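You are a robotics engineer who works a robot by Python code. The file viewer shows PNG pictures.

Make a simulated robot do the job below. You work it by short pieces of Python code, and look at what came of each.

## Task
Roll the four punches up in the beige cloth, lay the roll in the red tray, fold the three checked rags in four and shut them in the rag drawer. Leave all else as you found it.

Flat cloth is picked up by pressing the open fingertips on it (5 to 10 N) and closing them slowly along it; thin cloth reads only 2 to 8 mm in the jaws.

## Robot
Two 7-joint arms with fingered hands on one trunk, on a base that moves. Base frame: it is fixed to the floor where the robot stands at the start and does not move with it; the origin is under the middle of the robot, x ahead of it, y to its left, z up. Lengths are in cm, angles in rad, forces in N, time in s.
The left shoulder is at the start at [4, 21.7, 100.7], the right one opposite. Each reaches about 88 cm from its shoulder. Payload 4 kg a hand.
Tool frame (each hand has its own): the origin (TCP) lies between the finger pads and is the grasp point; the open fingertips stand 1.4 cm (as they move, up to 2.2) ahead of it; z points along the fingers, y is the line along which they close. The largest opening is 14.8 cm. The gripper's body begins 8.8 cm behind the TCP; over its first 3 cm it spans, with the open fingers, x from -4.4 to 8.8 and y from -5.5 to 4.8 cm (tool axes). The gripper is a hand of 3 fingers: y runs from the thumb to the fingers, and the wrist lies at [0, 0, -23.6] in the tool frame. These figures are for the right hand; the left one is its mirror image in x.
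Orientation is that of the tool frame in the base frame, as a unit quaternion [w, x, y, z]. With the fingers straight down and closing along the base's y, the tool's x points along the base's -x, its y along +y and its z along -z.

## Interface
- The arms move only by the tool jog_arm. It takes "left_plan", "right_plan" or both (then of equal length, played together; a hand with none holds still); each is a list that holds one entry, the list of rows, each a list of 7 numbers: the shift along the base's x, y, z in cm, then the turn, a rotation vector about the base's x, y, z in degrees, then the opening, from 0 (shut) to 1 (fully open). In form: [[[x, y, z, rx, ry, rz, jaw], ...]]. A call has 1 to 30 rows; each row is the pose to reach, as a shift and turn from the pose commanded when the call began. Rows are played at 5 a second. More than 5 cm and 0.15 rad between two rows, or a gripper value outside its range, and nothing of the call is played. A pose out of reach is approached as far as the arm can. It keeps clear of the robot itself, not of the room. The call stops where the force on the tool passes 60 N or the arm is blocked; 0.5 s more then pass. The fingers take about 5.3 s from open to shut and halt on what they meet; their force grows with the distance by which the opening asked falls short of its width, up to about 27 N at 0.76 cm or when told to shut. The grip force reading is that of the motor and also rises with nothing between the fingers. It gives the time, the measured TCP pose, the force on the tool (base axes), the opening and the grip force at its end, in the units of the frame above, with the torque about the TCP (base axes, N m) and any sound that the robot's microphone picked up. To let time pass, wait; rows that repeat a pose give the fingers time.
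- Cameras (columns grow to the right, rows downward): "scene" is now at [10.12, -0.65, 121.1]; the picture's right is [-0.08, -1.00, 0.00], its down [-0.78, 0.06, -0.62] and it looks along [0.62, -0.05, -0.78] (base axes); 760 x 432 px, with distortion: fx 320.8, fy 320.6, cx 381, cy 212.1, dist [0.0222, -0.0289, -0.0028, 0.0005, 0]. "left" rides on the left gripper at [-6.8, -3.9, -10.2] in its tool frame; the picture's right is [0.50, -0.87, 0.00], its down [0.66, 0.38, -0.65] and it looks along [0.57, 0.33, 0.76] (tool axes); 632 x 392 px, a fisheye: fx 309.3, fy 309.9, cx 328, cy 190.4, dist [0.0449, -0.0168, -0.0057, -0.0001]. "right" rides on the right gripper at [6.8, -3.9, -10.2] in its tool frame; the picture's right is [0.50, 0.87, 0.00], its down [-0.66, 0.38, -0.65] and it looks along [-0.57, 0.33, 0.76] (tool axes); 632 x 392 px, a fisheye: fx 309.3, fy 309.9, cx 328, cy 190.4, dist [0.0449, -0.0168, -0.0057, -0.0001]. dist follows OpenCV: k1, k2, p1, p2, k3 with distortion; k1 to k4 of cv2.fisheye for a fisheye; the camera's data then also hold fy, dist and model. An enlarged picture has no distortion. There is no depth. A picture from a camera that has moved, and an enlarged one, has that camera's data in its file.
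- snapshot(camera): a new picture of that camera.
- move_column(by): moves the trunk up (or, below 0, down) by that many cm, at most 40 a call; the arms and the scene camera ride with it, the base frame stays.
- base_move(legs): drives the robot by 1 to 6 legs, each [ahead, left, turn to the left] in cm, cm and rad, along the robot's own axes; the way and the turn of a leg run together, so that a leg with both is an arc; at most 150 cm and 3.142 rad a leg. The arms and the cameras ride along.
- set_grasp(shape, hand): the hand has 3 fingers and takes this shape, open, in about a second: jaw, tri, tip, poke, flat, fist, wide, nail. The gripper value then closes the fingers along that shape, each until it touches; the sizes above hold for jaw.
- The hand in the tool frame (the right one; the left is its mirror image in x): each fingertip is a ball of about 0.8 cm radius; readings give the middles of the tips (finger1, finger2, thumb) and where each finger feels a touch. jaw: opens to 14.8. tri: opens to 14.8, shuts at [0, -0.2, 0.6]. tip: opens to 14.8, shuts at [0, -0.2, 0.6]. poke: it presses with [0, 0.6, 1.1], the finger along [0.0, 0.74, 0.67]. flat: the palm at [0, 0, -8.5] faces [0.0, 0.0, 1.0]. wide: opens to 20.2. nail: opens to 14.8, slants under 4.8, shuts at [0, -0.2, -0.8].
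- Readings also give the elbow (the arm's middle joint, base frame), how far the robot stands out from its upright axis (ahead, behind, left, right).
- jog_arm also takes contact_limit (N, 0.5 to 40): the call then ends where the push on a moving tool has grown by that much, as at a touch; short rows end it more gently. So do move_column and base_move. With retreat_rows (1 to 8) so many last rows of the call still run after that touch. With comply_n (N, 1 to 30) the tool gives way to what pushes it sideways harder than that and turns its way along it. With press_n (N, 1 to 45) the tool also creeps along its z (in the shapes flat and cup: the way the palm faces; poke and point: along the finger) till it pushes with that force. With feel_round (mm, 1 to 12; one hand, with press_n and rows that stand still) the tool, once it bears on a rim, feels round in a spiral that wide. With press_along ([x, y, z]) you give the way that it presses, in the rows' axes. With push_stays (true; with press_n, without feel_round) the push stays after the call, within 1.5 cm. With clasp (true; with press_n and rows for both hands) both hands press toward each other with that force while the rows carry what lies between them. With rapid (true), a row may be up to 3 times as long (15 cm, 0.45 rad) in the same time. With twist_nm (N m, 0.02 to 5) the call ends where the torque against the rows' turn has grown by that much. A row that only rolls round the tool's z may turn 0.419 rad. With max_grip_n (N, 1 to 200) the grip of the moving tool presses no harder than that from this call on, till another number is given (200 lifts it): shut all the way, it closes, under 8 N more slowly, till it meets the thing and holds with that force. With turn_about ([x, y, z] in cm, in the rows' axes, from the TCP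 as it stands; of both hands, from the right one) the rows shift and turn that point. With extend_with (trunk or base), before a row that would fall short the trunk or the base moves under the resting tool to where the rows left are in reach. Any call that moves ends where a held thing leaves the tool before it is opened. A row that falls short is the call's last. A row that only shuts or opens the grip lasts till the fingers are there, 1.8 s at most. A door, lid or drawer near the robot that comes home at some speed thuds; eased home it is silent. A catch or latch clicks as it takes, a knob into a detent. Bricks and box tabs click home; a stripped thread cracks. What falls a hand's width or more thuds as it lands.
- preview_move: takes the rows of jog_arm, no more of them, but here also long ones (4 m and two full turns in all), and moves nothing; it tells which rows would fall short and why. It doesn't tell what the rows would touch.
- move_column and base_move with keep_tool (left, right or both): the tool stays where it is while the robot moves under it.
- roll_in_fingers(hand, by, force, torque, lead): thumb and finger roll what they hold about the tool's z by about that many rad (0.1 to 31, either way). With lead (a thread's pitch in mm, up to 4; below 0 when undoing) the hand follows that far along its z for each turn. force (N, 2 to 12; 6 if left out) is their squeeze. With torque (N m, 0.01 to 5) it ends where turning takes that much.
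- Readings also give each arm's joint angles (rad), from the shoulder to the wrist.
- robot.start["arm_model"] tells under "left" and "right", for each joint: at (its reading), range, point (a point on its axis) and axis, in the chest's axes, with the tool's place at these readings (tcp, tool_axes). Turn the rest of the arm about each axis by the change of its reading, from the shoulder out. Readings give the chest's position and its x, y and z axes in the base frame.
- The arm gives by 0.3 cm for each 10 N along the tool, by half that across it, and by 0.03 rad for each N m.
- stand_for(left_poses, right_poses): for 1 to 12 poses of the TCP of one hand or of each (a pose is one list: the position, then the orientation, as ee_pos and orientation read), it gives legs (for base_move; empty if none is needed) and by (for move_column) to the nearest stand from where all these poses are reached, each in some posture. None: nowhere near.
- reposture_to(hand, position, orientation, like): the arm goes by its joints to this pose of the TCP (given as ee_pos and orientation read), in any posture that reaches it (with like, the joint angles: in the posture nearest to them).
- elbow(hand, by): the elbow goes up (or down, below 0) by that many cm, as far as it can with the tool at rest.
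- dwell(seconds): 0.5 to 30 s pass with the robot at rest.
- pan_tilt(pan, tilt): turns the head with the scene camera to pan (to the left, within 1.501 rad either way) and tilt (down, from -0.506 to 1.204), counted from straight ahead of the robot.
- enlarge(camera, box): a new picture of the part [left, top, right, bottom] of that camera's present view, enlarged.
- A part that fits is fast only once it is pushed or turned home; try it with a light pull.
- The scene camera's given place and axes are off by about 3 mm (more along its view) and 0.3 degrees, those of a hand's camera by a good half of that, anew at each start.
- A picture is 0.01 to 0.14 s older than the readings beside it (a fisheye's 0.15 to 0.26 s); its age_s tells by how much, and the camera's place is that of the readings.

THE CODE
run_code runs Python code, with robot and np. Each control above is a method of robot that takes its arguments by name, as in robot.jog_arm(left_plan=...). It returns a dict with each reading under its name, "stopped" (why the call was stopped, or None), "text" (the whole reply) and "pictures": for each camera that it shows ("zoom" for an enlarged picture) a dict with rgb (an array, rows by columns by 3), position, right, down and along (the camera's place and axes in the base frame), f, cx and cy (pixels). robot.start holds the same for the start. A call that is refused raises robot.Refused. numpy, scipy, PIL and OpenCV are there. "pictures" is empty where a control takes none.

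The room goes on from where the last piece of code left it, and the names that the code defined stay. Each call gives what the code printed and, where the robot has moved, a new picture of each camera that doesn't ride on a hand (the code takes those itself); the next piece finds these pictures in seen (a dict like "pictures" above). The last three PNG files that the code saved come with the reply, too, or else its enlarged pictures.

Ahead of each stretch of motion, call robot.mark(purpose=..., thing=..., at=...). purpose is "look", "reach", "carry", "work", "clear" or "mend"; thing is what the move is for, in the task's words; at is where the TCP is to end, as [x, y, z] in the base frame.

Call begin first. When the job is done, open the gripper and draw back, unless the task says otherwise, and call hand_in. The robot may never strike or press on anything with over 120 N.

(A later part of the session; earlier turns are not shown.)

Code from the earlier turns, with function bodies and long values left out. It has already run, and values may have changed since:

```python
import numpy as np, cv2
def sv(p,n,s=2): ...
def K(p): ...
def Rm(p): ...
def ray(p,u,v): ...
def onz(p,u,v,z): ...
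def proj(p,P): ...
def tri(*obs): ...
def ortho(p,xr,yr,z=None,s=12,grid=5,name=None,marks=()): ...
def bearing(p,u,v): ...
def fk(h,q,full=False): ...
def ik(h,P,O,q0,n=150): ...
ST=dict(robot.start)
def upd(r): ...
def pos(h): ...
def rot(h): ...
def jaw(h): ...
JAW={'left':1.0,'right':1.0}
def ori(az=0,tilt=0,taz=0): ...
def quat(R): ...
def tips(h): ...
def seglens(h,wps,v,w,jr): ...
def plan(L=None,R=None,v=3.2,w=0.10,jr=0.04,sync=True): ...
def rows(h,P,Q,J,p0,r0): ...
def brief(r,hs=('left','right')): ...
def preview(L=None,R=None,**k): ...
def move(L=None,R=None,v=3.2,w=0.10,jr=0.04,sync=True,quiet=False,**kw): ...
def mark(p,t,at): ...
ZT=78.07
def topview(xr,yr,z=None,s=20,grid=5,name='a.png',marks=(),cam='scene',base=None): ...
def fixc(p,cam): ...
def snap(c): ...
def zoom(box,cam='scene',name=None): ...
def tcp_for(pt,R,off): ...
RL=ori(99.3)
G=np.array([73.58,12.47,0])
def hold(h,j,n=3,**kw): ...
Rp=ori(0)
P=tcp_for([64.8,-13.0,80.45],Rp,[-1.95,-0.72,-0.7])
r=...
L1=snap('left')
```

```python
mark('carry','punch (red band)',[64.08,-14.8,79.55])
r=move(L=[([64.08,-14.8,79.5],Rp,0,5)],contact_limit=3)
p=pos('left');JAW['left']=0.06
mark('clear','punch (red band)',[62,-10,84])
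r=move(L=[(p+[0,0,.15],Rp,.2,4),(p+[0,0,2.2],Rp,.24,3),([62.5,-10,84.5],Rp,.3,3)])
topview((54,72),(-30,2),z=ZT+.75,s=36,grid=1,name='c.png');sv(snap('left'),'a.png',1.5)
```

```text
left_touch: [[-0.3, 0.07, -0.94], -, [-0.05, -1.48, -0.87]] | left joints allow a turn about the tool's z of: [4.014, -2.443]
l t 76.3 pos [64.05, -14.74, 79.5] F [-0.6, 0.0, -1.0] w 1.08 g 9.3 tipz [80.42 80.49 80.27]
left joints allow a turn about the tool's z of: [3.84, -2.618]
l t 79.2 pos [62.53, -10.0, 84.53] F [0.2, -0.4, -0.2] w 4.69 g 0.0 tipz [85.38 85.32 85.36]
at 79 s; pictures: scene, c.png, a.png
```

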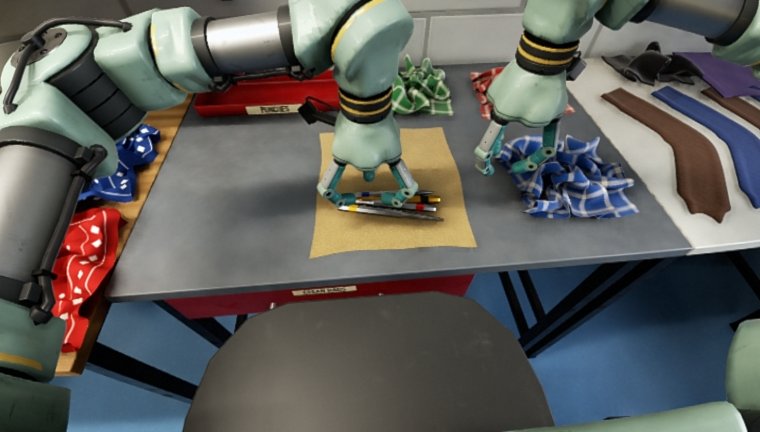

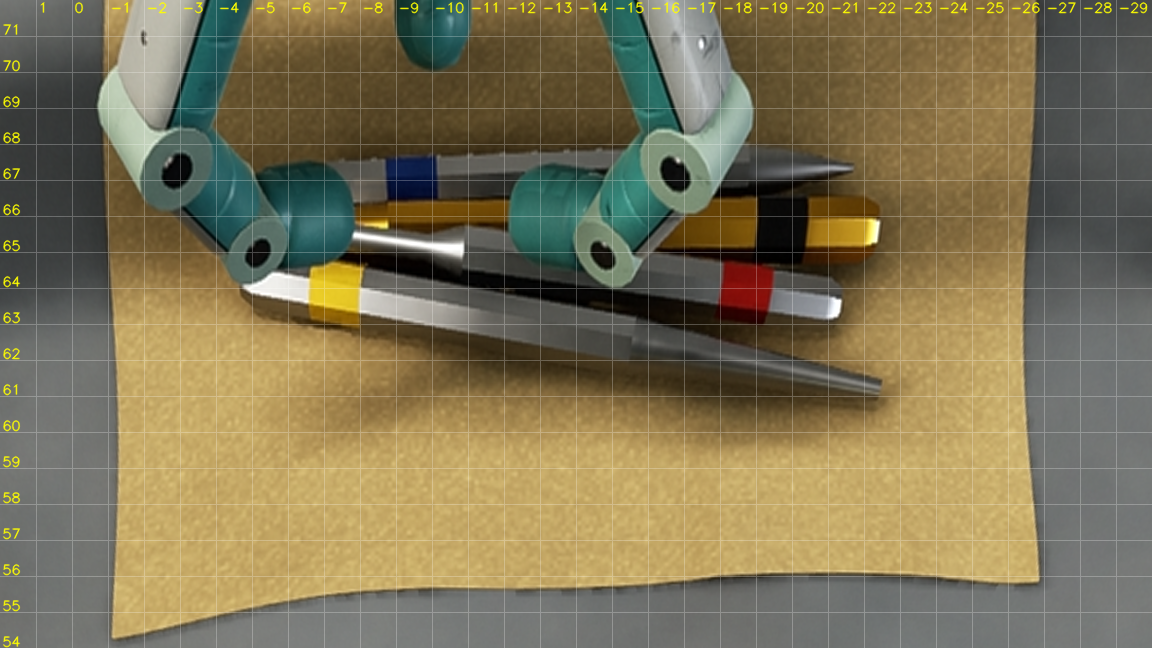

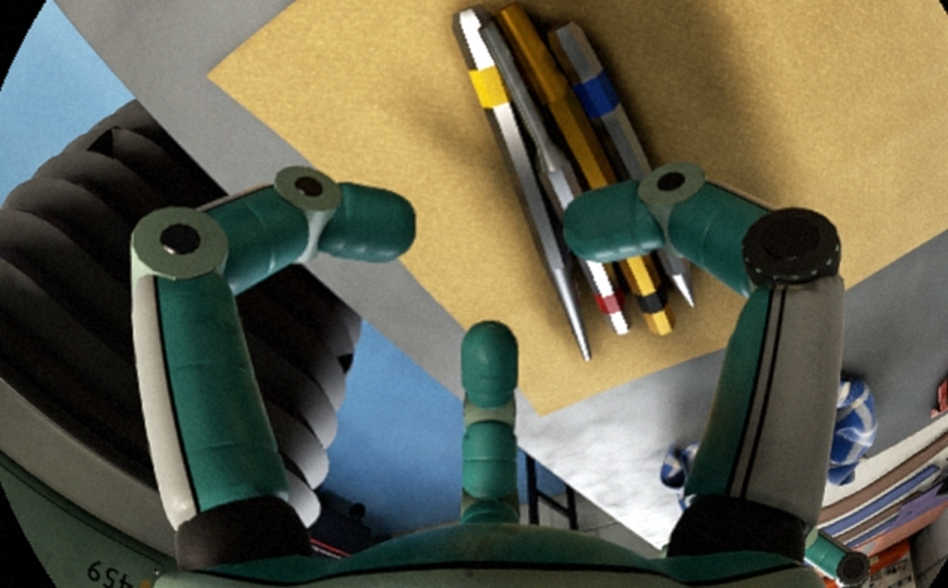

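```python
L1=snap('left');R1=snap('right')
ortho(L1,(50,72),(-30,2),z=ZT+.1,s=30,grid=1,name='a.png');ortho(R1,(50,72),(-30,2),z=ZT+.1,s=30,grid=1,name='b.png');
preview(L=[([57.0,-7,81],ori(3),.27)],R=[([57.6,-20.3,81],ori(0),.27)]);
```

```text
5 rows: every row is in reach
left fingertips at the last pose, as now bent (base frame): [[55.4, -4.5, 81.8], [55.7, -9.7, 81.8], [60.0, -6.8, 81.8]]
right fingertips at the last pose, as now bent (base frame): [[56.3, -22.4, 80.4], [56.3, -17.9, 80.4], [60.2, -20.2, 80.4]]
at 79 s; pictures: scene, a.png, b.png
```

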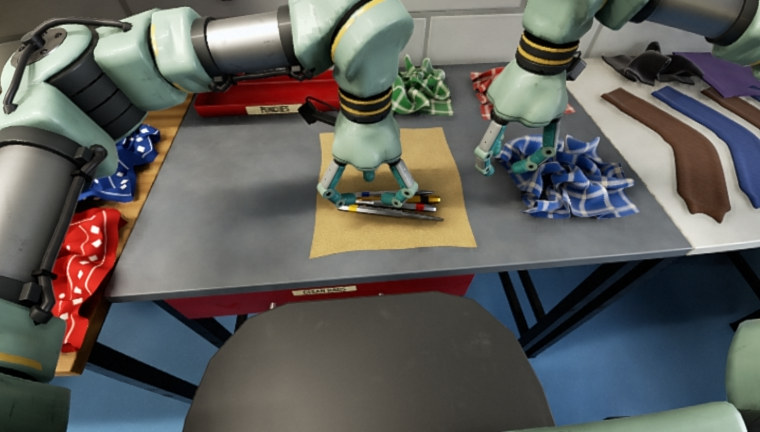

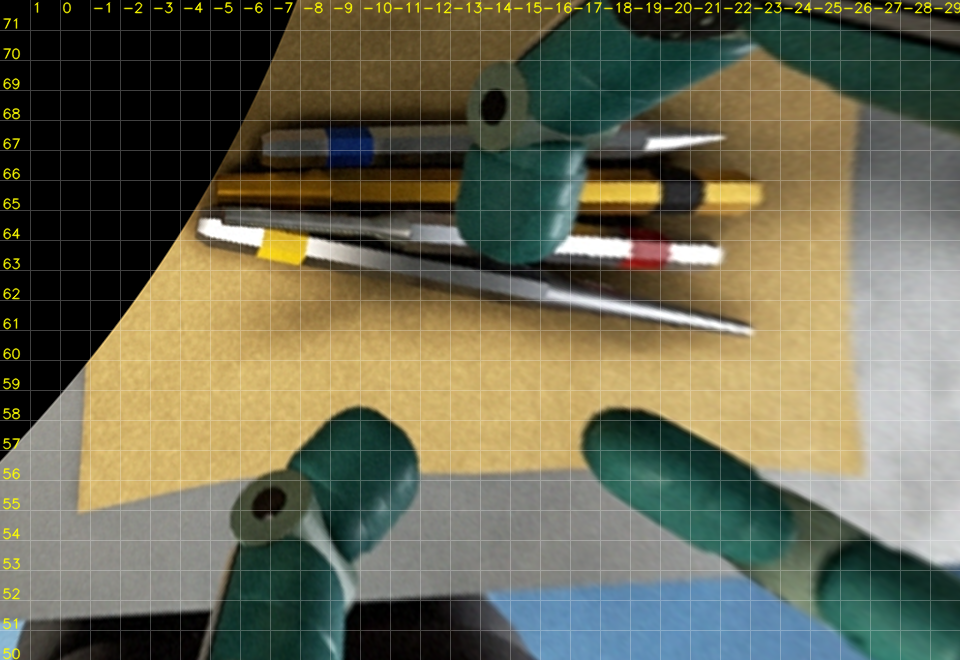

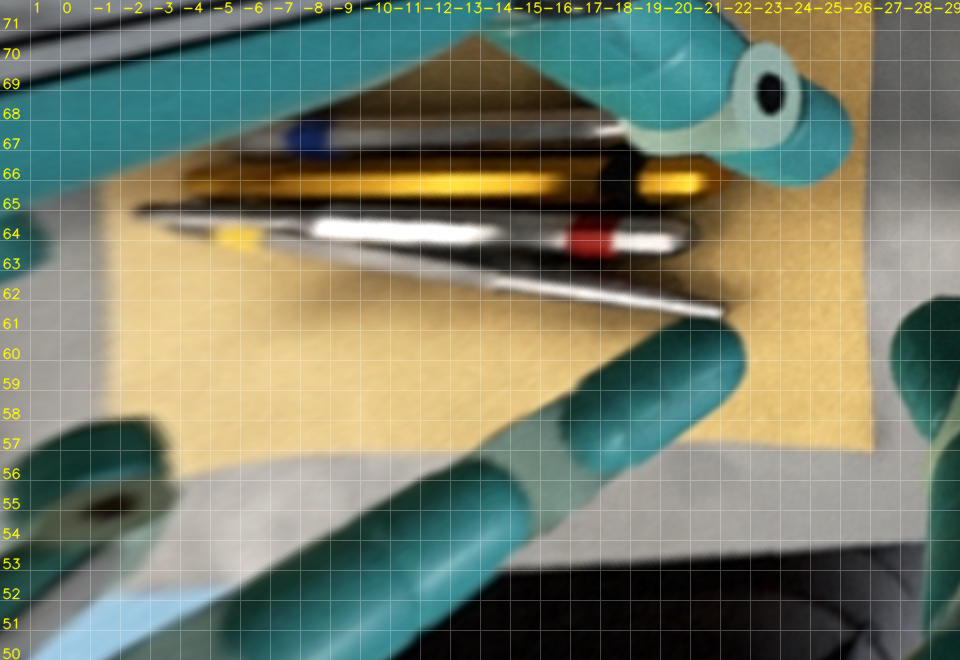

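```python
mark('reach','beige cloth (near edge)',[57.8,-7,79.7])
r=upd(robot.set_grasp(shape='jaw',hand='left'));JAW['left']=1.0
RL=ori(5);RR=ori(0)
r=move(L=[([58.5,-6.5,84],RL,.45,13),([57.8,-7,80.6],RL,.29,6)],R=[([58,-23,85.5],RR,.26),([57.0,-20.2,80.6],RR,.26)])
r=move(L=[([57.8,-7,80.0],RL,.29,2),([57.8,-7,79.55],RL,.29,3)],R=[([57.5,-20.2,79.95],RR,.26,2),([57.95,-20.2,79.55],RR,.26,3)])
print(ST['left_fingertips'],ST['right_fingertips'])
sv(snap('left'),'a.png',1.5);sv(snap('right'),'b.png',1.5);zoom([290,150,490,270],'scene','c.png');
```

```text
left joints allow a turn about the tool's z of: [4.189, -2.443] | right joints allow a turn about the tool's z of: [2.443, -4.189]
l t 84.6 pos [57.81, -6.96, 80.62] F [-0.6, 0.2, -0.3] w 4.2 g 0.0 tipz [80.13 80.16 80.04]
r t 84.6 pos [57.02, -20.18, 80.64] F [0.3, -0.3, 0.3] w 3.76 g 0.1 tipz [80.08 80.05 80.05]
right_touch: [-, [-2.29, 1.18, 1.56], -] | left joints allow a turn about the tool's z of: [4.189, -2.443] | right joints allow a turn about the tool's z of: [2.443, -4.189]
l t 85.9 pos [57.8, -7.08, 79.6] F [0.3, 0.6, 1.7] w 4.29 g 0.0 tipz [78.94 78.96 78.94]
r t 85.9 pos [57.87, -20.18, 79.56] F [0.4, 0.2, 1.1] w 3.78 g 0.0 tipz [79.02 78.95 78.97]
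[[-2.6, 1.39, 0.66], [2.6, 1.52, 0.66], [-0.03, -2.86, 0.64]] [[2.3, 1.48, 0.55], [-2.33, 1.37, 0.6], [0.0, -2.74, 0.59]]
at 86 s; pictures: scene, a.png, b.png, c.png
```

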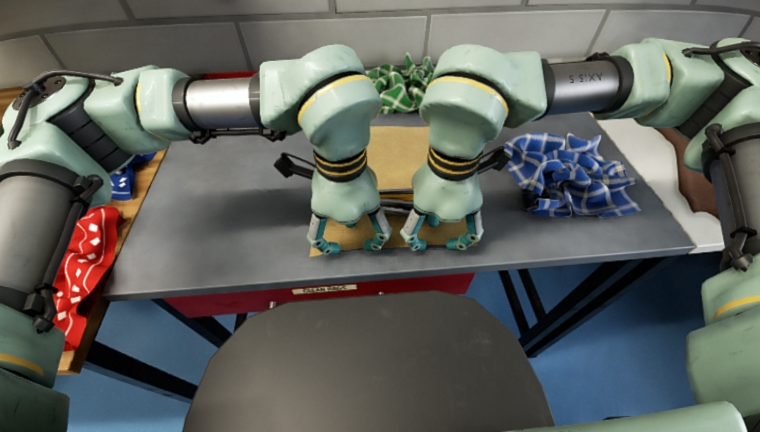

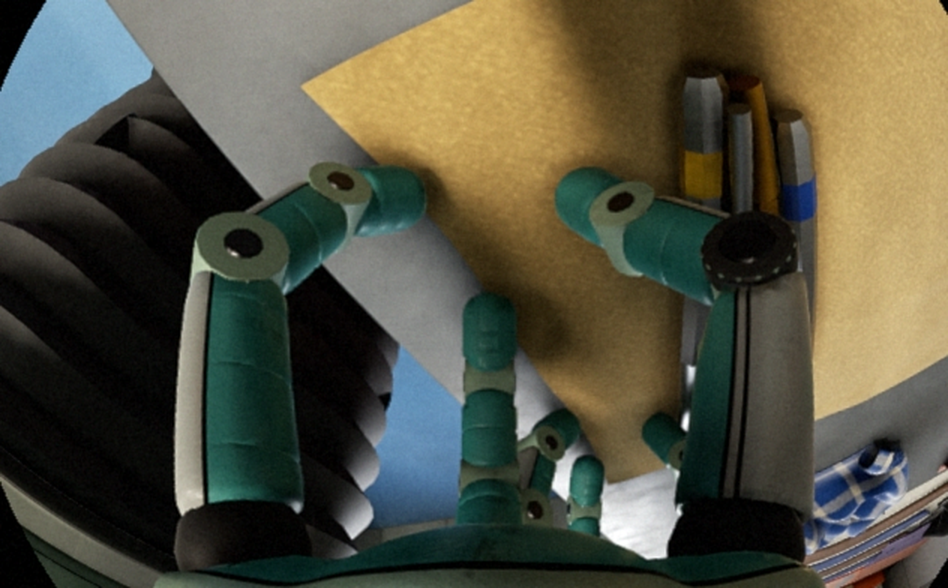

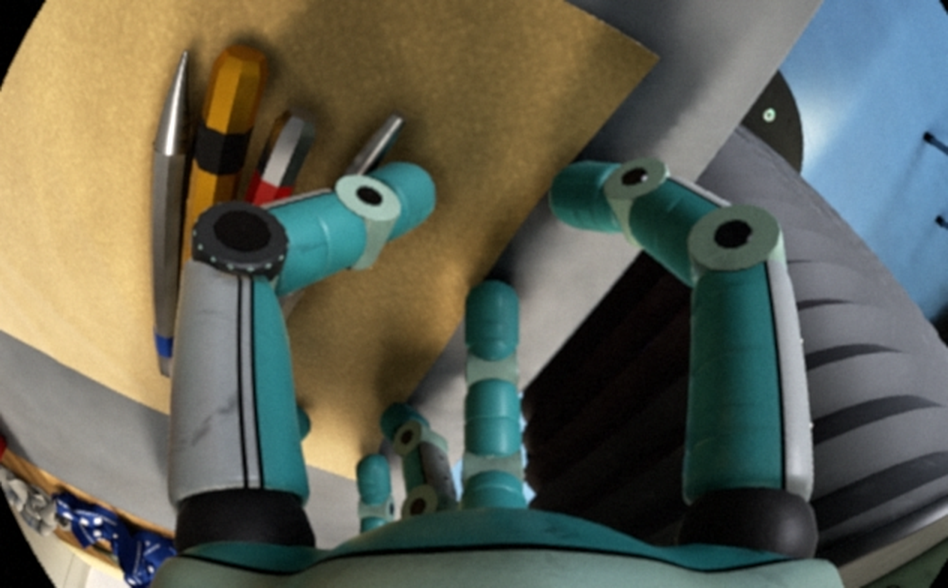

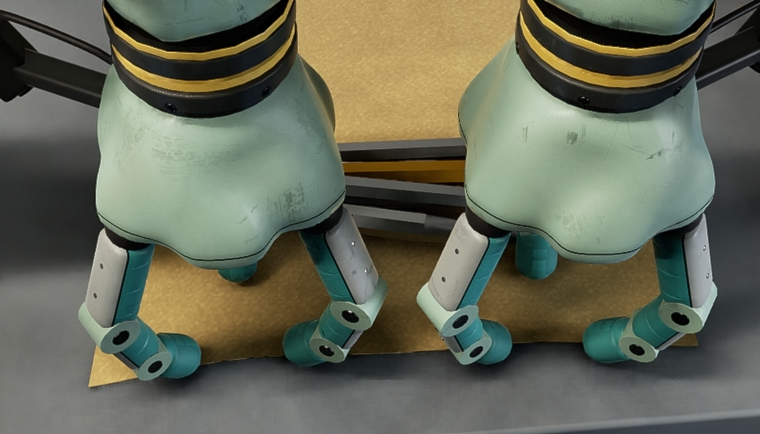

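```python
mark('reach','beige cloth (near edge)',[58.9,-7,79.4])
pl,pr=pos('left'),pos('right')
r=move(L=[(pl+[1.1,0,-.1],RL,0,10),(None,RL,0,2)],R=[(pr+[1.1,0,-.1],RR,0,10),(None,RR,0,2)],press_n=6,max_grip_n=200)
print(ST['left_fingertips'],ST['right_fingertips'])
sv(snap('left'),'a.png',1.5);sv(snap('right'),'b.png',1.5);zoom([290,150,490,270],'scene','c.png');
```

```text
STOPPED: stopped in row 3 (left hand): the held thing left the tool; the commanded pose is now the measured one
left joints allow a turn about the tool's z of: [4.189, -2.443] | right joints allow a turn about the tool's z of: [2.443, -4.189] | stopped in row 3 (left hand): the held thing left the tool; the commanded pose is now the measured one
l t 87.0 pos [57.98, -7.07, 79.38] F [0.1, 0.1, 0.0] w 1.54 g 22.8 tipz [79.49 79.44 79.4 ]
r t 87.0 pos [58.13, -20.25, 79.38] F [0.8, 0.6, 0.4] w 1.47 g 23.2 tipz [79.39 79.55 79.28]
[[-0.66, 0.25, -0.11], [0.48, 0.24, -0.06], [0.03, -0.82, -0.02]] [[0.51, 0.1, -0.01], [-0.64, 0.04, -0.17], [0.01, -0.9, 0.1]]
at 87 s; pictures: scene, a.png, b.png, c.png
```

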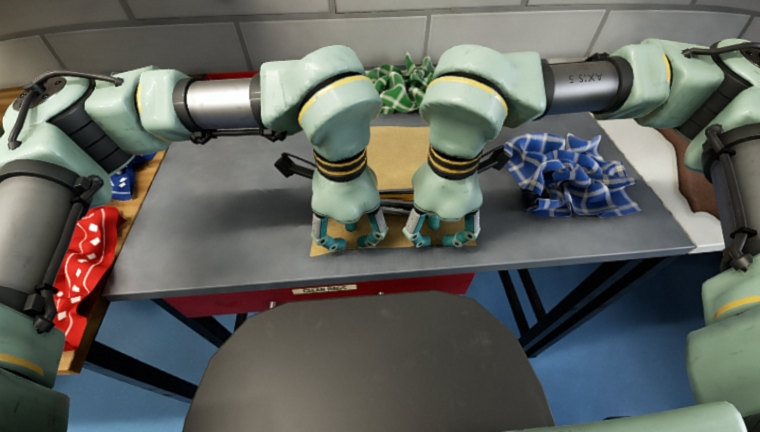

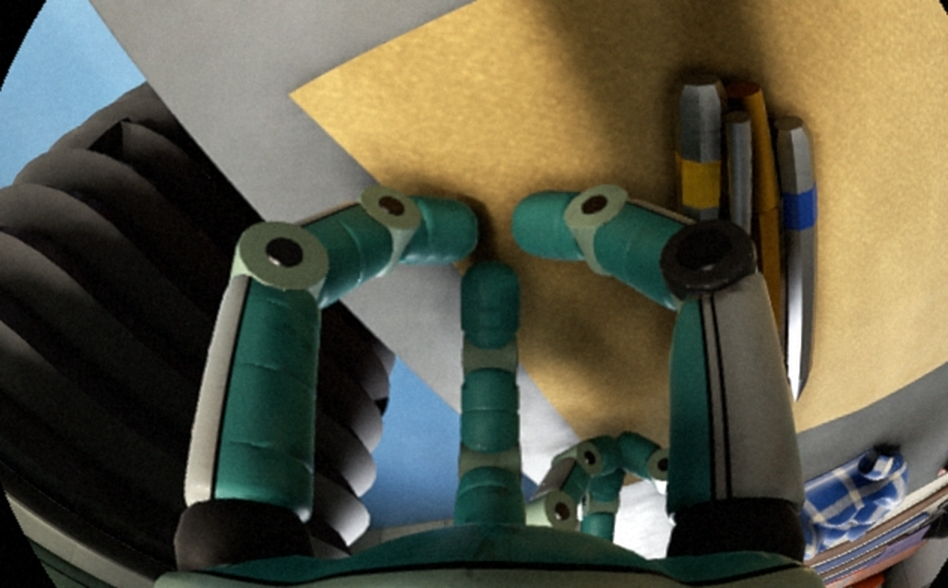

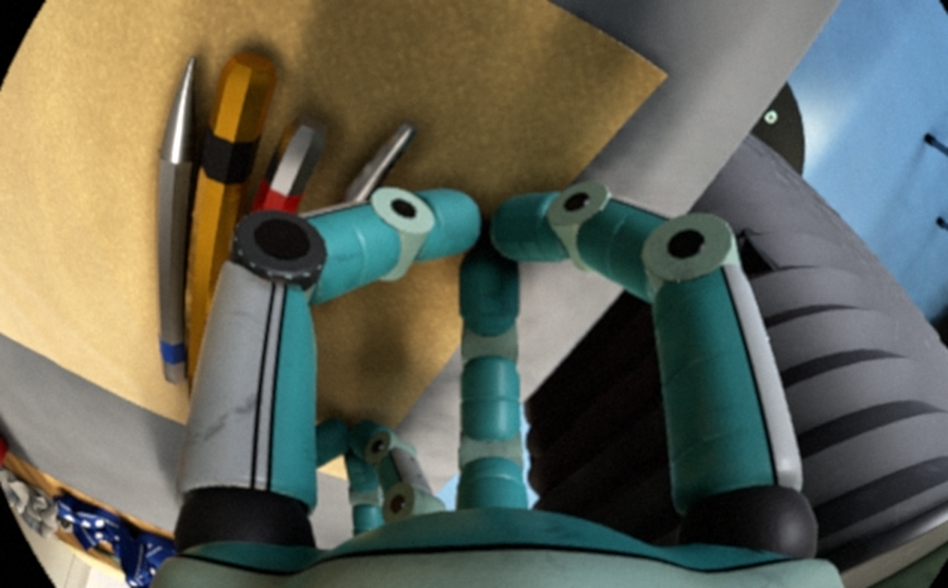

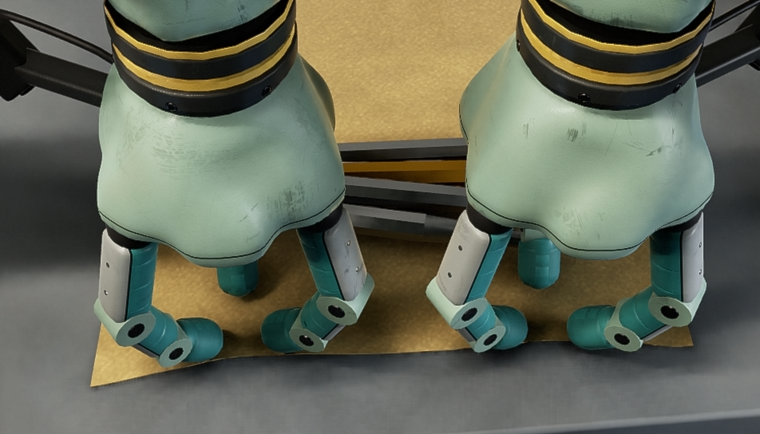

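```python
print(r['text'])
zoom([220,70,440,260],'left','a.png');zoom([220,70,440,260],'right','b.png');zoom([290,190,490,270],'scene','c.png');
```

```text
clock: 87.0
left_ee_pos: [57.98, -7.07, 79.38]
left_orientation: [0.003, 0.738, -0.674, -0.001]
left_force: [0.1, 0.1, 0.0]
left_torque: [0.0, 0.02, 0.0]
left_gripper_width: 1.54
left_grasp_force: 22.8
left_shape: jaw
left_fingertips: [[-0.66, 0.25, -0.11], [0.48, 0.24, -0.06], [0.03, -0.82, -0.02]]
left_joint angles: [1.543, 0.29, -1.442, 2.042, -2.248, 2.082, 1.073]
left_elbow: [57.9, 20.8, 99.8]
right_ee_pos: [58.13, -20.25, 79.38]
right_orientation: [-0.001, -0.706, 0.708, -0.002]
right_force: [0.8, 0.6, 0.4]
right_torque: [-0.08, 0.14, 0.0]
right_gripper_width: 1.47
right_grasp_force: 23.2
right_shape: jaw
right_fingertips: [[0.51, 0.1, -0.01], [-0.64, 0.04, -0.17], [0.01, -0.9, 0.1]]
right_joint angles: [1.649, 0.588, -1.564, 2.229, -2.114, 1.92, 1.087]
right_elbow: [58.4, -48.0, 103.0]
left joints allow a turn about the tool's z of: [4.189, -2.443]
right joints allow a turn about the tool's z of: [2.443, -4.189]
trunk travel left (down, up): [-17.3, 33.2]
robot x, y, heading: [19.89, -11.19, 0.064]
stands out: [47.0, 28.0, 35.0, 46.0]
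chest position: [20.44, -11.0, 100.31]
chest axes: [[0.998, 0.0638, -0.0044], [-0.0638, 0.998, 0.0006], [0.0044, -0.0003, 1.0]]
head pan, tilt: [-0.082, 0.897]
stopped in row 3 (left hand): the held thing left the tool; the commanded pose is now the measured one
at 87 s; pictures: a.png, b.png, c.png
```

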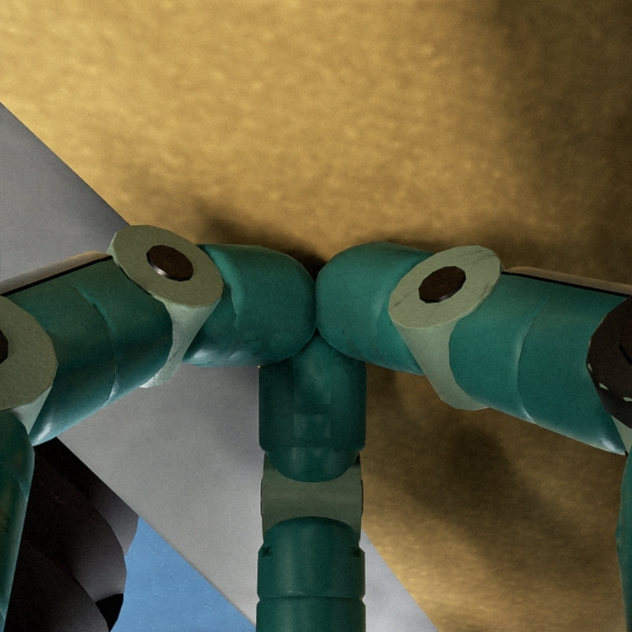

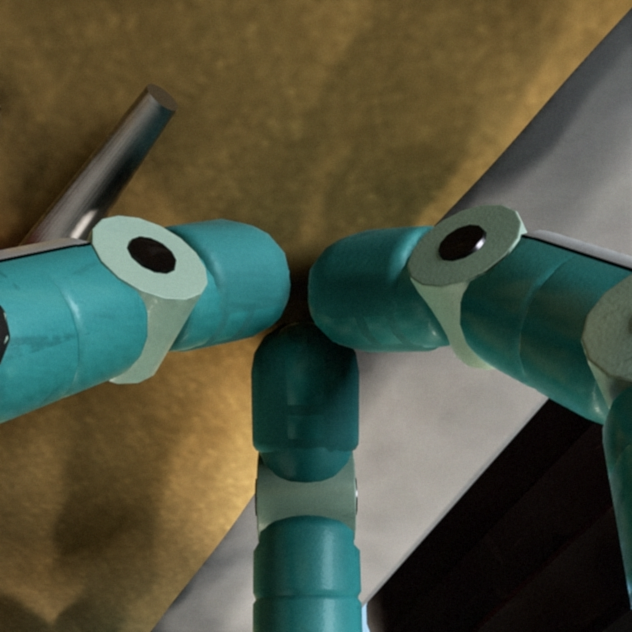

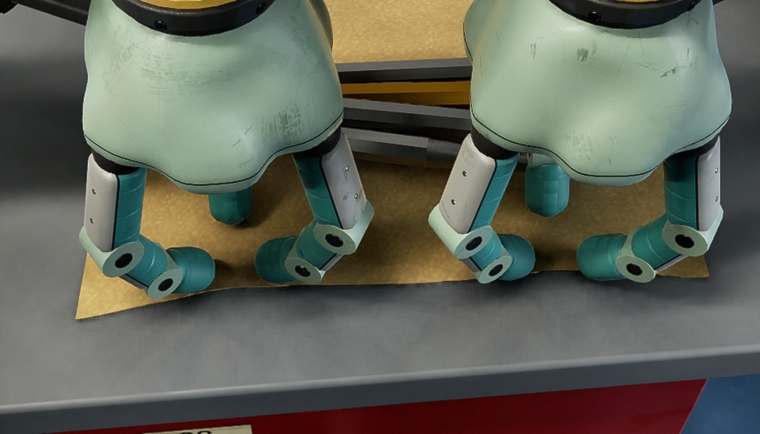

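```python
JAW['left']=0.08;JAW['right']=0.08
mark('mend','beige cloth (near edge)',[58.3,-7,79.4])
r=move(L=[([58.1,-7,80.2],RL,.15,2),([58.3,-7,80.1],RL,.3,4),([58.3,-7,79.55],RL,.3,3)],R=[([57.8,-20.2,80.2],RR,.15,2),([57.6,-20.2,80.1],RR,.26,4),([58.2,-20.2,79.55],RR,.26,3)])
def both(jl,jr,**kw):
    a={}
    if jl is not None: a['left_plan']=[[[0,0,0,0,0,0,float(j)] for j in jl]];JAW['left']=float(jl[-1])
    if jr is not None: a['right_plan']=[[[0,0,0,0,0,0,float(j)] for j in jr]];JAW['right']=float(jr[-1])
    r=upd(robot.jog_arm(**a,**kw));brief(r,[h for h,j in(('left',jl),('right',jr)) if j is not None]);return r
r=both([.3]*4,[.26]*4,press_n=8)
print(ST['left_fingertips'],ST['right_fingertips'])
zoom([290,190,490,270],'scene','c.png');
```

```text
left joints allow a turn about the tool's z of: [4.189, -2.443] | right joints allow a turn about the tool's z of: [2.443, -4.189]
l t 91.2 pos [58.28, -6.97, 79.61] F [-0.3, 0.3, 1.6] w 4.31 g 0.1 tipz [79.07 79.   78.95]
r t 91.2 pos [58.2, -20.19, 79.63] F [0.5, -0.1, 0.1] w 3.96 g 0.1 tipz [79.04 79.05 79.  ]
left joints allow a turn about the tool's z of: [4.189, -2.443] | right joints allow a turn about the tool's z of: [2.443, -4.189]
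l t 92.7 pos [58.27, -6.98, 79.57] F [0.1, 1.1, 7.2] w 4.49 g 0.1 tipz [79.03 78.96 78.91]
r t 92.7 pos [58.18, -20.09, 79.52] F [-0.4, -0.3, 10.7] w 3.74 g 0.1 tipz [78.9  78.98 78.9 ]
[[-2.58, 1.48, 0.53], [2.59, 1.47, 0.61], [0.05, -2.96, 0.67]] [[2.37, 1.27, 0.62], [-2.27, 1.3, 0.53], [0.02, -2.72, 0.63]]
at 93 s; pictures: scene, c.png
```

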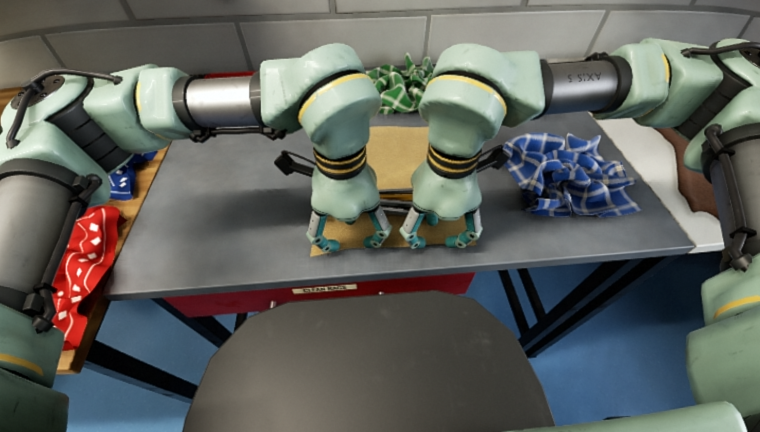

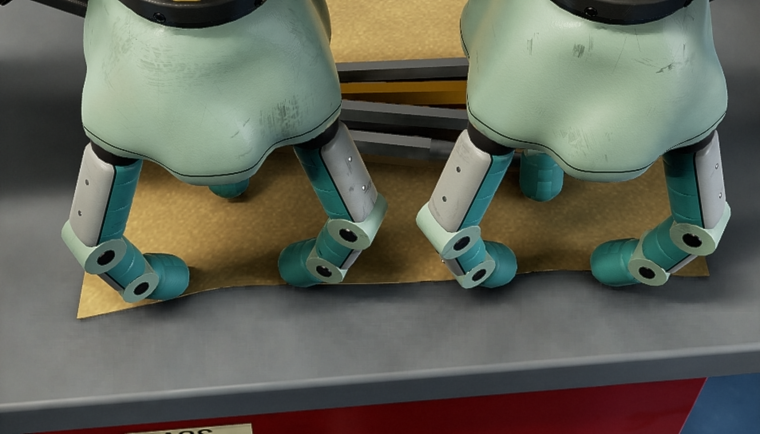

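```python
r=both(np.linspace(.3,.12,7)[1:],np.linspace(.26,.11,7)[1:])
print(ST['left_fingertips'],ST['right_fingertips'])
zoom([220,70,440,260],'left','a.png');zoom([220,70,440,260],'right','b.png');zoom([290,190,490,270],'scene','c.png');
```

```text
STOPPED: stopped in row 1 (left hand): the held thing left the tool; the commanded pose is now the measured one
left joints allow a turn about the tool's z of: [4.189, -2.443] | right joints allow a turn about the tool's z of: [2.443, -4.189] | stopped in row 1 (left hand): the held thing left the tool; the commanded pose is now the measured one
l t 94.2 pos [58.32, -6.97, 79.6] F [-0.1, 0.2, 3.4] w 4.22 g 0.1 tipz [78.99 78.99 78.94]
r t 94.2 pos [58.25, -20.13, 79.39] F [0.3, 1.0, 2.8] w 2.55 g 1.3 tipz [78.98 78.97 78.99]
[[-2.5, 1.38, 0.6], [2.48, 1.39, 0.61], [0.05, -2.96, 0.67]] [[1.51, 0.87, 0.42], [-1.36, 0.82, 0.41], [-0.05, -1.68, 0.4]]
at 94 s; pictures: scene, a.png, b.png, c.png
```

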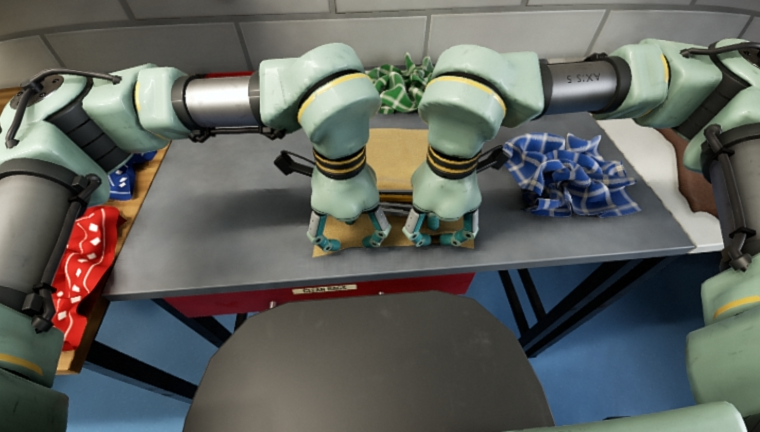

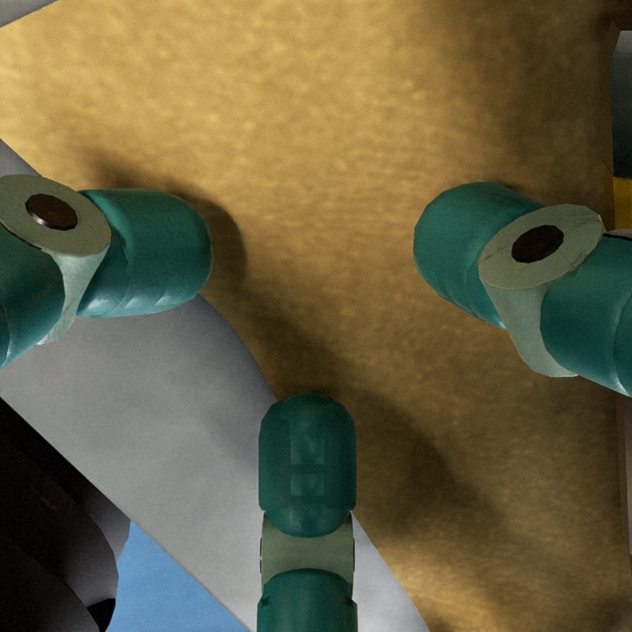

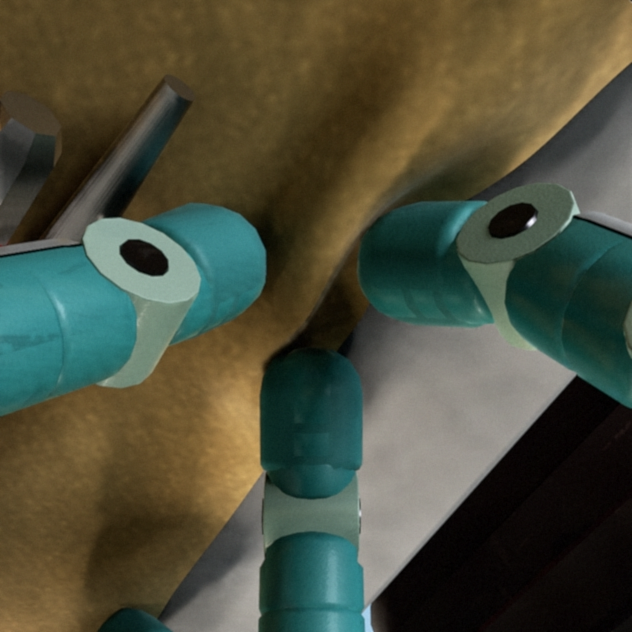

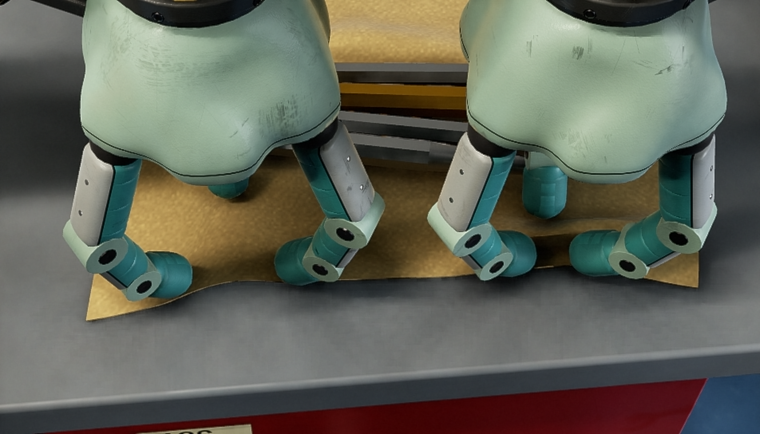

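```python
def raw(L=None,R=None,**kw):
    a={}
    if L is not None: a['left_plan']=[[list(map(float,x)) for x in L]];JAW['left']=float(L[-1][6])
    if R is not None: a['right_plan']=[[list(map(float,x)) for x in R]];JAW['right']=float(R[-1][6])
    r=upd(robot.jog_arm(**a,**kw));brief(r,[h for h,j in(('left',L),('right',R)) if j is not None]);return r
r=raw(L=[[.2,0,-.25,0,0,0,.22],[.4,0,-.35,0,0,0,.15],[.6,0,-.45,0,0,0,.08],[.8,0,-.55,0,0,0,0],[.9,0,-.6,0,0,0,0],[.9,0,-.6,0,0,0,0]],
      R=[[.1,0,-.25,0,0,0,.12],[.2,0,-.35,0,0,0,.06],[.3,0,-.4,0,0,0,0],[.3,0,-.4,0,0,0,0],[.3,0,-.4,0,0,0,0],[.3,0,-.4,0,0,0,0]])
print(ST['left_fingertips'],ST['right_fingertips'])
zoom([220,70,440,260],'left','a.png');zoom([220,70,440,260],'right','b.png');zoom([290,190,490,270],'scene','c.png');
```

```text
left joints allow a turn about the tool's z of: [4.189, -2.443] | right joints allow a turn about the tool's z of: [2.443, -4.189]
l t 96.0 pos [59.05, -6.97, 79.54] F [-3.0, 0.9, 16.3] w 3.96 g 0.0 tipz [78.94 78.98 78.94]
r t 96.0 pos [58.48, -20.1, 79.1] F [-0.7, 0.4, 5.9] w 1.87 g 27.5 tipz [79.06 79.07 78.86]
[[-2.38, 1.44, 0.6], [2.44, 1.33, 0.56], [0.04, -2.7, 0.6]] [[0.42, 0.47, 0.04], [-0.61, 0.42, 0.03], [-0.01, -0.88, 0.24]]
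at 96 s; pictures: scene, a.png, b.png, c.png
```

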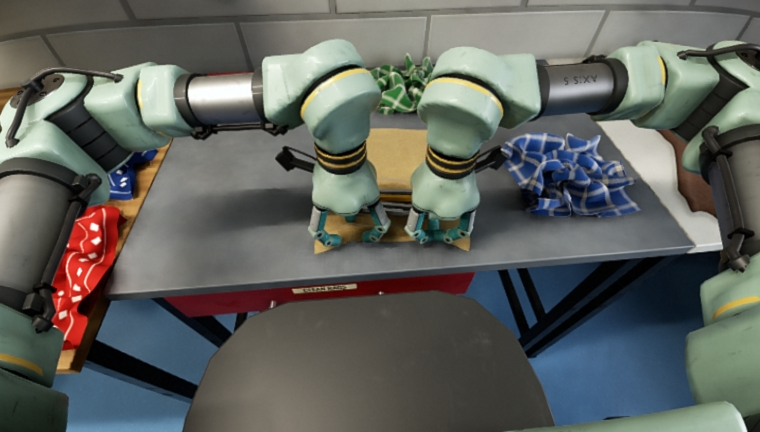

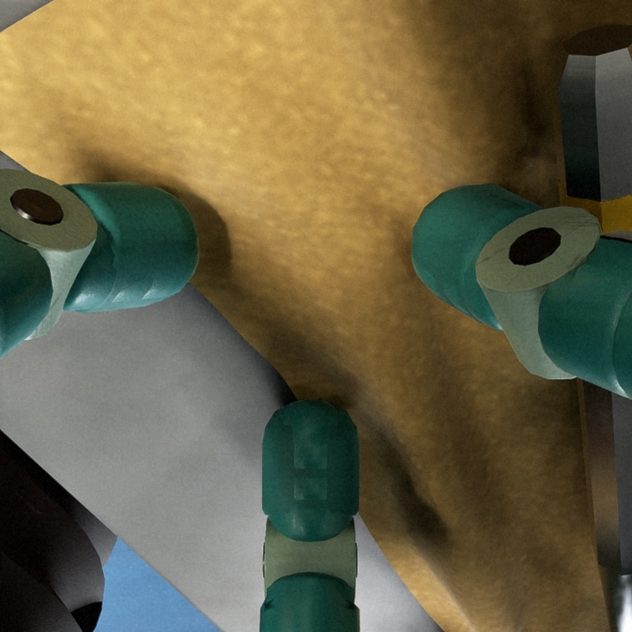

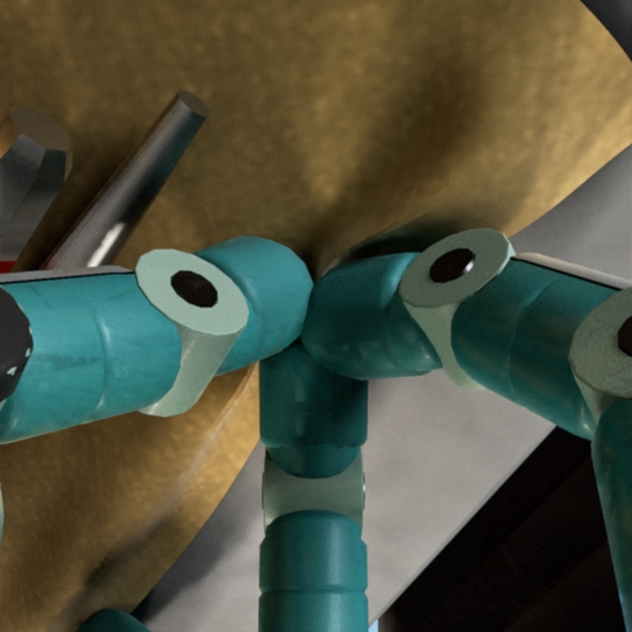

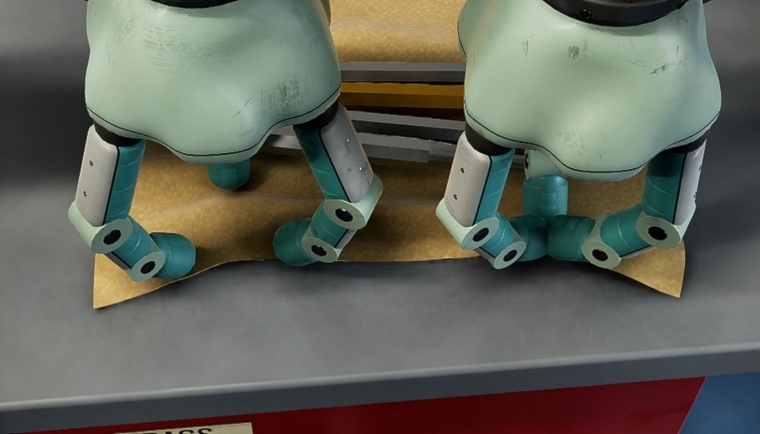

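```python
r=raw(L=[[0,0,.15,0,0,0,0],[0,0,.3,0,0,0,0],[0,0,.35,0,0,0,0],[0,0,.35,0,0,0,0]])
print(ST['left_fingertips'],ST['right_fingertips'])
zoom([220,70,440,260],'left','a.png');zoom([290,190,490,270],'scene','c.png');
```

```text
left joints allow a turn about the tool's z of: [4.189, -2.443]
l t 97.6 pos [59.1, -6.97, 79.59] F [-1.5, -0.4, 9.1] w 3.96 g 0.2 tipz [79.01 79.06 78.96]
[[-2.45, 1.27, 0.58], [2.43, 1.47, 0.53], [-0.02, -2.77, 0.64]] [[0.42, 0.47, 0.04], [-0.61, 0.42, 0.03], [-0.01, -0.88, 0.24]]
at 98 s; pictures: scene, a.png, c.png
```

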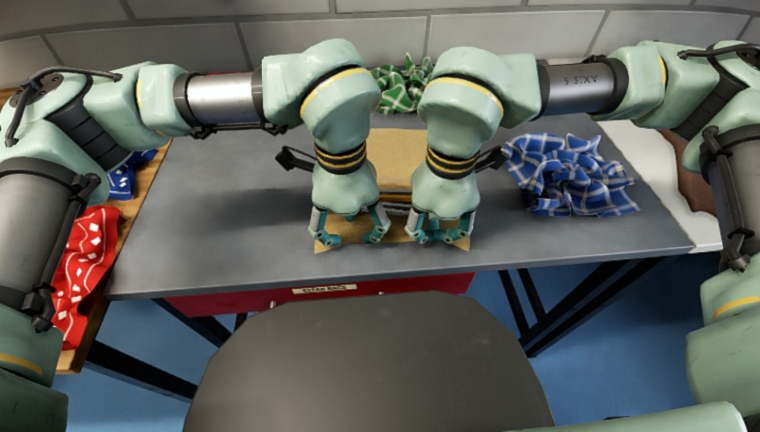

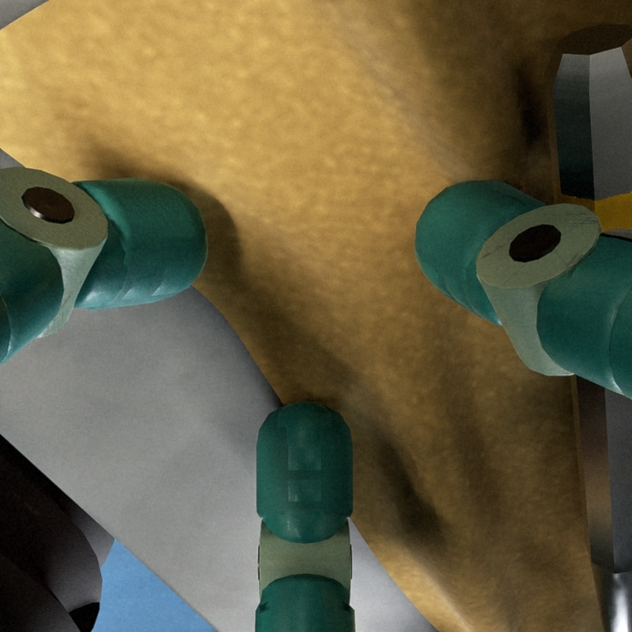

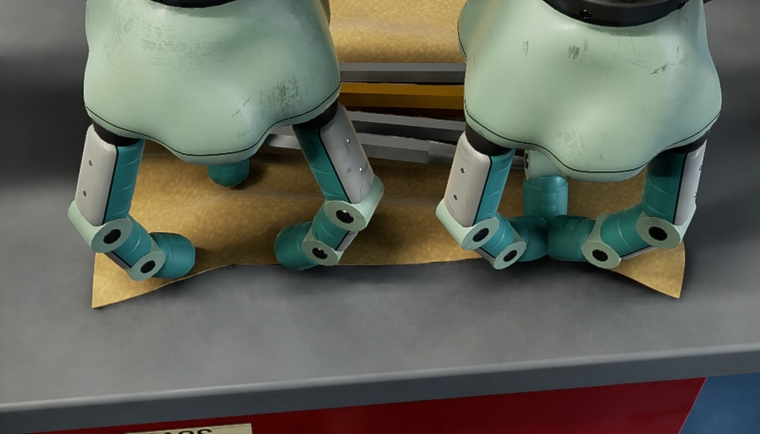

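```python
r=both([.3],None)
print(ST['left_fingertips'])
r=both([.2,.1,0,0],None)
print(ST['left_fingertips'])
zoom([220,70,440,260],'left','a.png');zoom([290,190,490,270],'scene','c.png');
```

```text
left joints allow a turn about the tool's z of: [4.189, -2.443]
l t 99.5 pos [59.06, -7.0, 79.62] F [-0.3, -0.1, 0.3] w 4.51 g 0.0 tipz [78.97 78.98 79.02]
[[-2.63, 1.61, 0.64], [2.6, 1.56, 0.64], [0.0, -2.98, 0.61]]
left joints allow a turn about the tool's z of: [4.189, -2.443]
l t 102.7 pos [59.07, -7.0, 79.77] F [-0.4, 0.7, 3.4] w 0.0 g 26.7 tipz [79.04 79.17 79.01]
[[-0.52, 0.29, 0.73], [0.56, 0.24, 0.6], [0.08, -0.46, 0.76]]
at 103 s; pictures: scene, a.png, c.png
```

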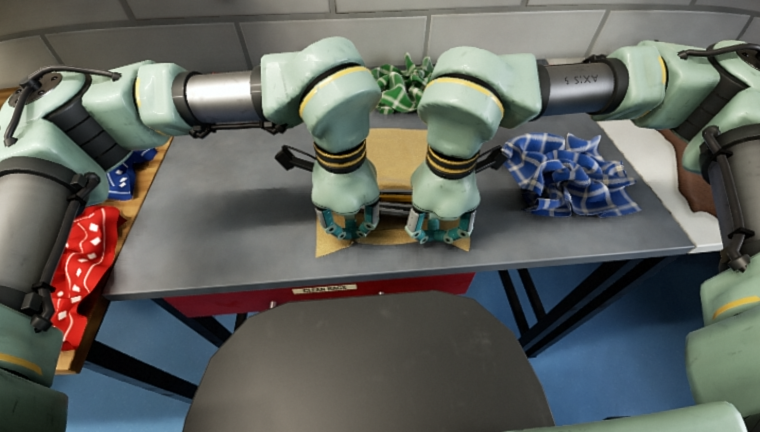

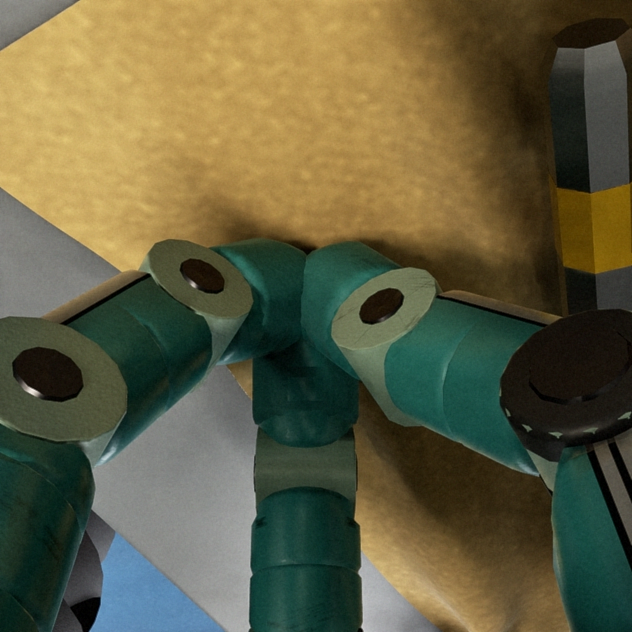

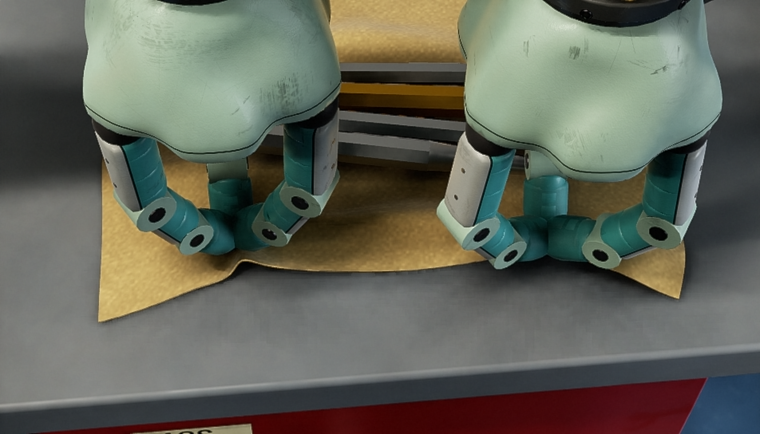

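```python
pl,pr=pos('left'),pos('right')
mark('work','beige cloth (near edge)',pl+[0.6,0,2.3])
r=move(L=[(pl+[0.6,0,2.2],RL,0,5)],R=[(pr+[0.8,0,2.4],RR,0,5)])
print(ST['left_fingertips'],ST['right_fingertips'])
zoom([180,40,480,280],'left','a.png');zoom([180,40,480,280],'right','b.png');zoom([290,170,490,270],'scene','c.png');
```

```text
left joints allow a turn about the tool's z of: [4.189, -2.443] | right joints allow a turn about the tool's z of: [2.618, -4.189]
l t 104.9 pos [59.78, -6.96, 81.41] F [-0.3, -0.6, -0.5] w 0.0 g 2.3 tipz [80.78 80.74 80.67]
r t 104.9 pos [59.39, -20.11, 81.24] F [0.5, 0.6, -0.2] w 1.76 g 26.6 tipz [81.19 81.21 81.  ]
[[-0.63, 0.48, 0.63], [0.57, 0.4, 0.67], [-0.01, -0.57, 0.74]] [[0.36, 0.38, 0.05], [-0.61, 0.42, 0.03], [-0.01, -0.88, 0.24]]
at 106 s; pictures: scene, a.png, b.png, c.png
```

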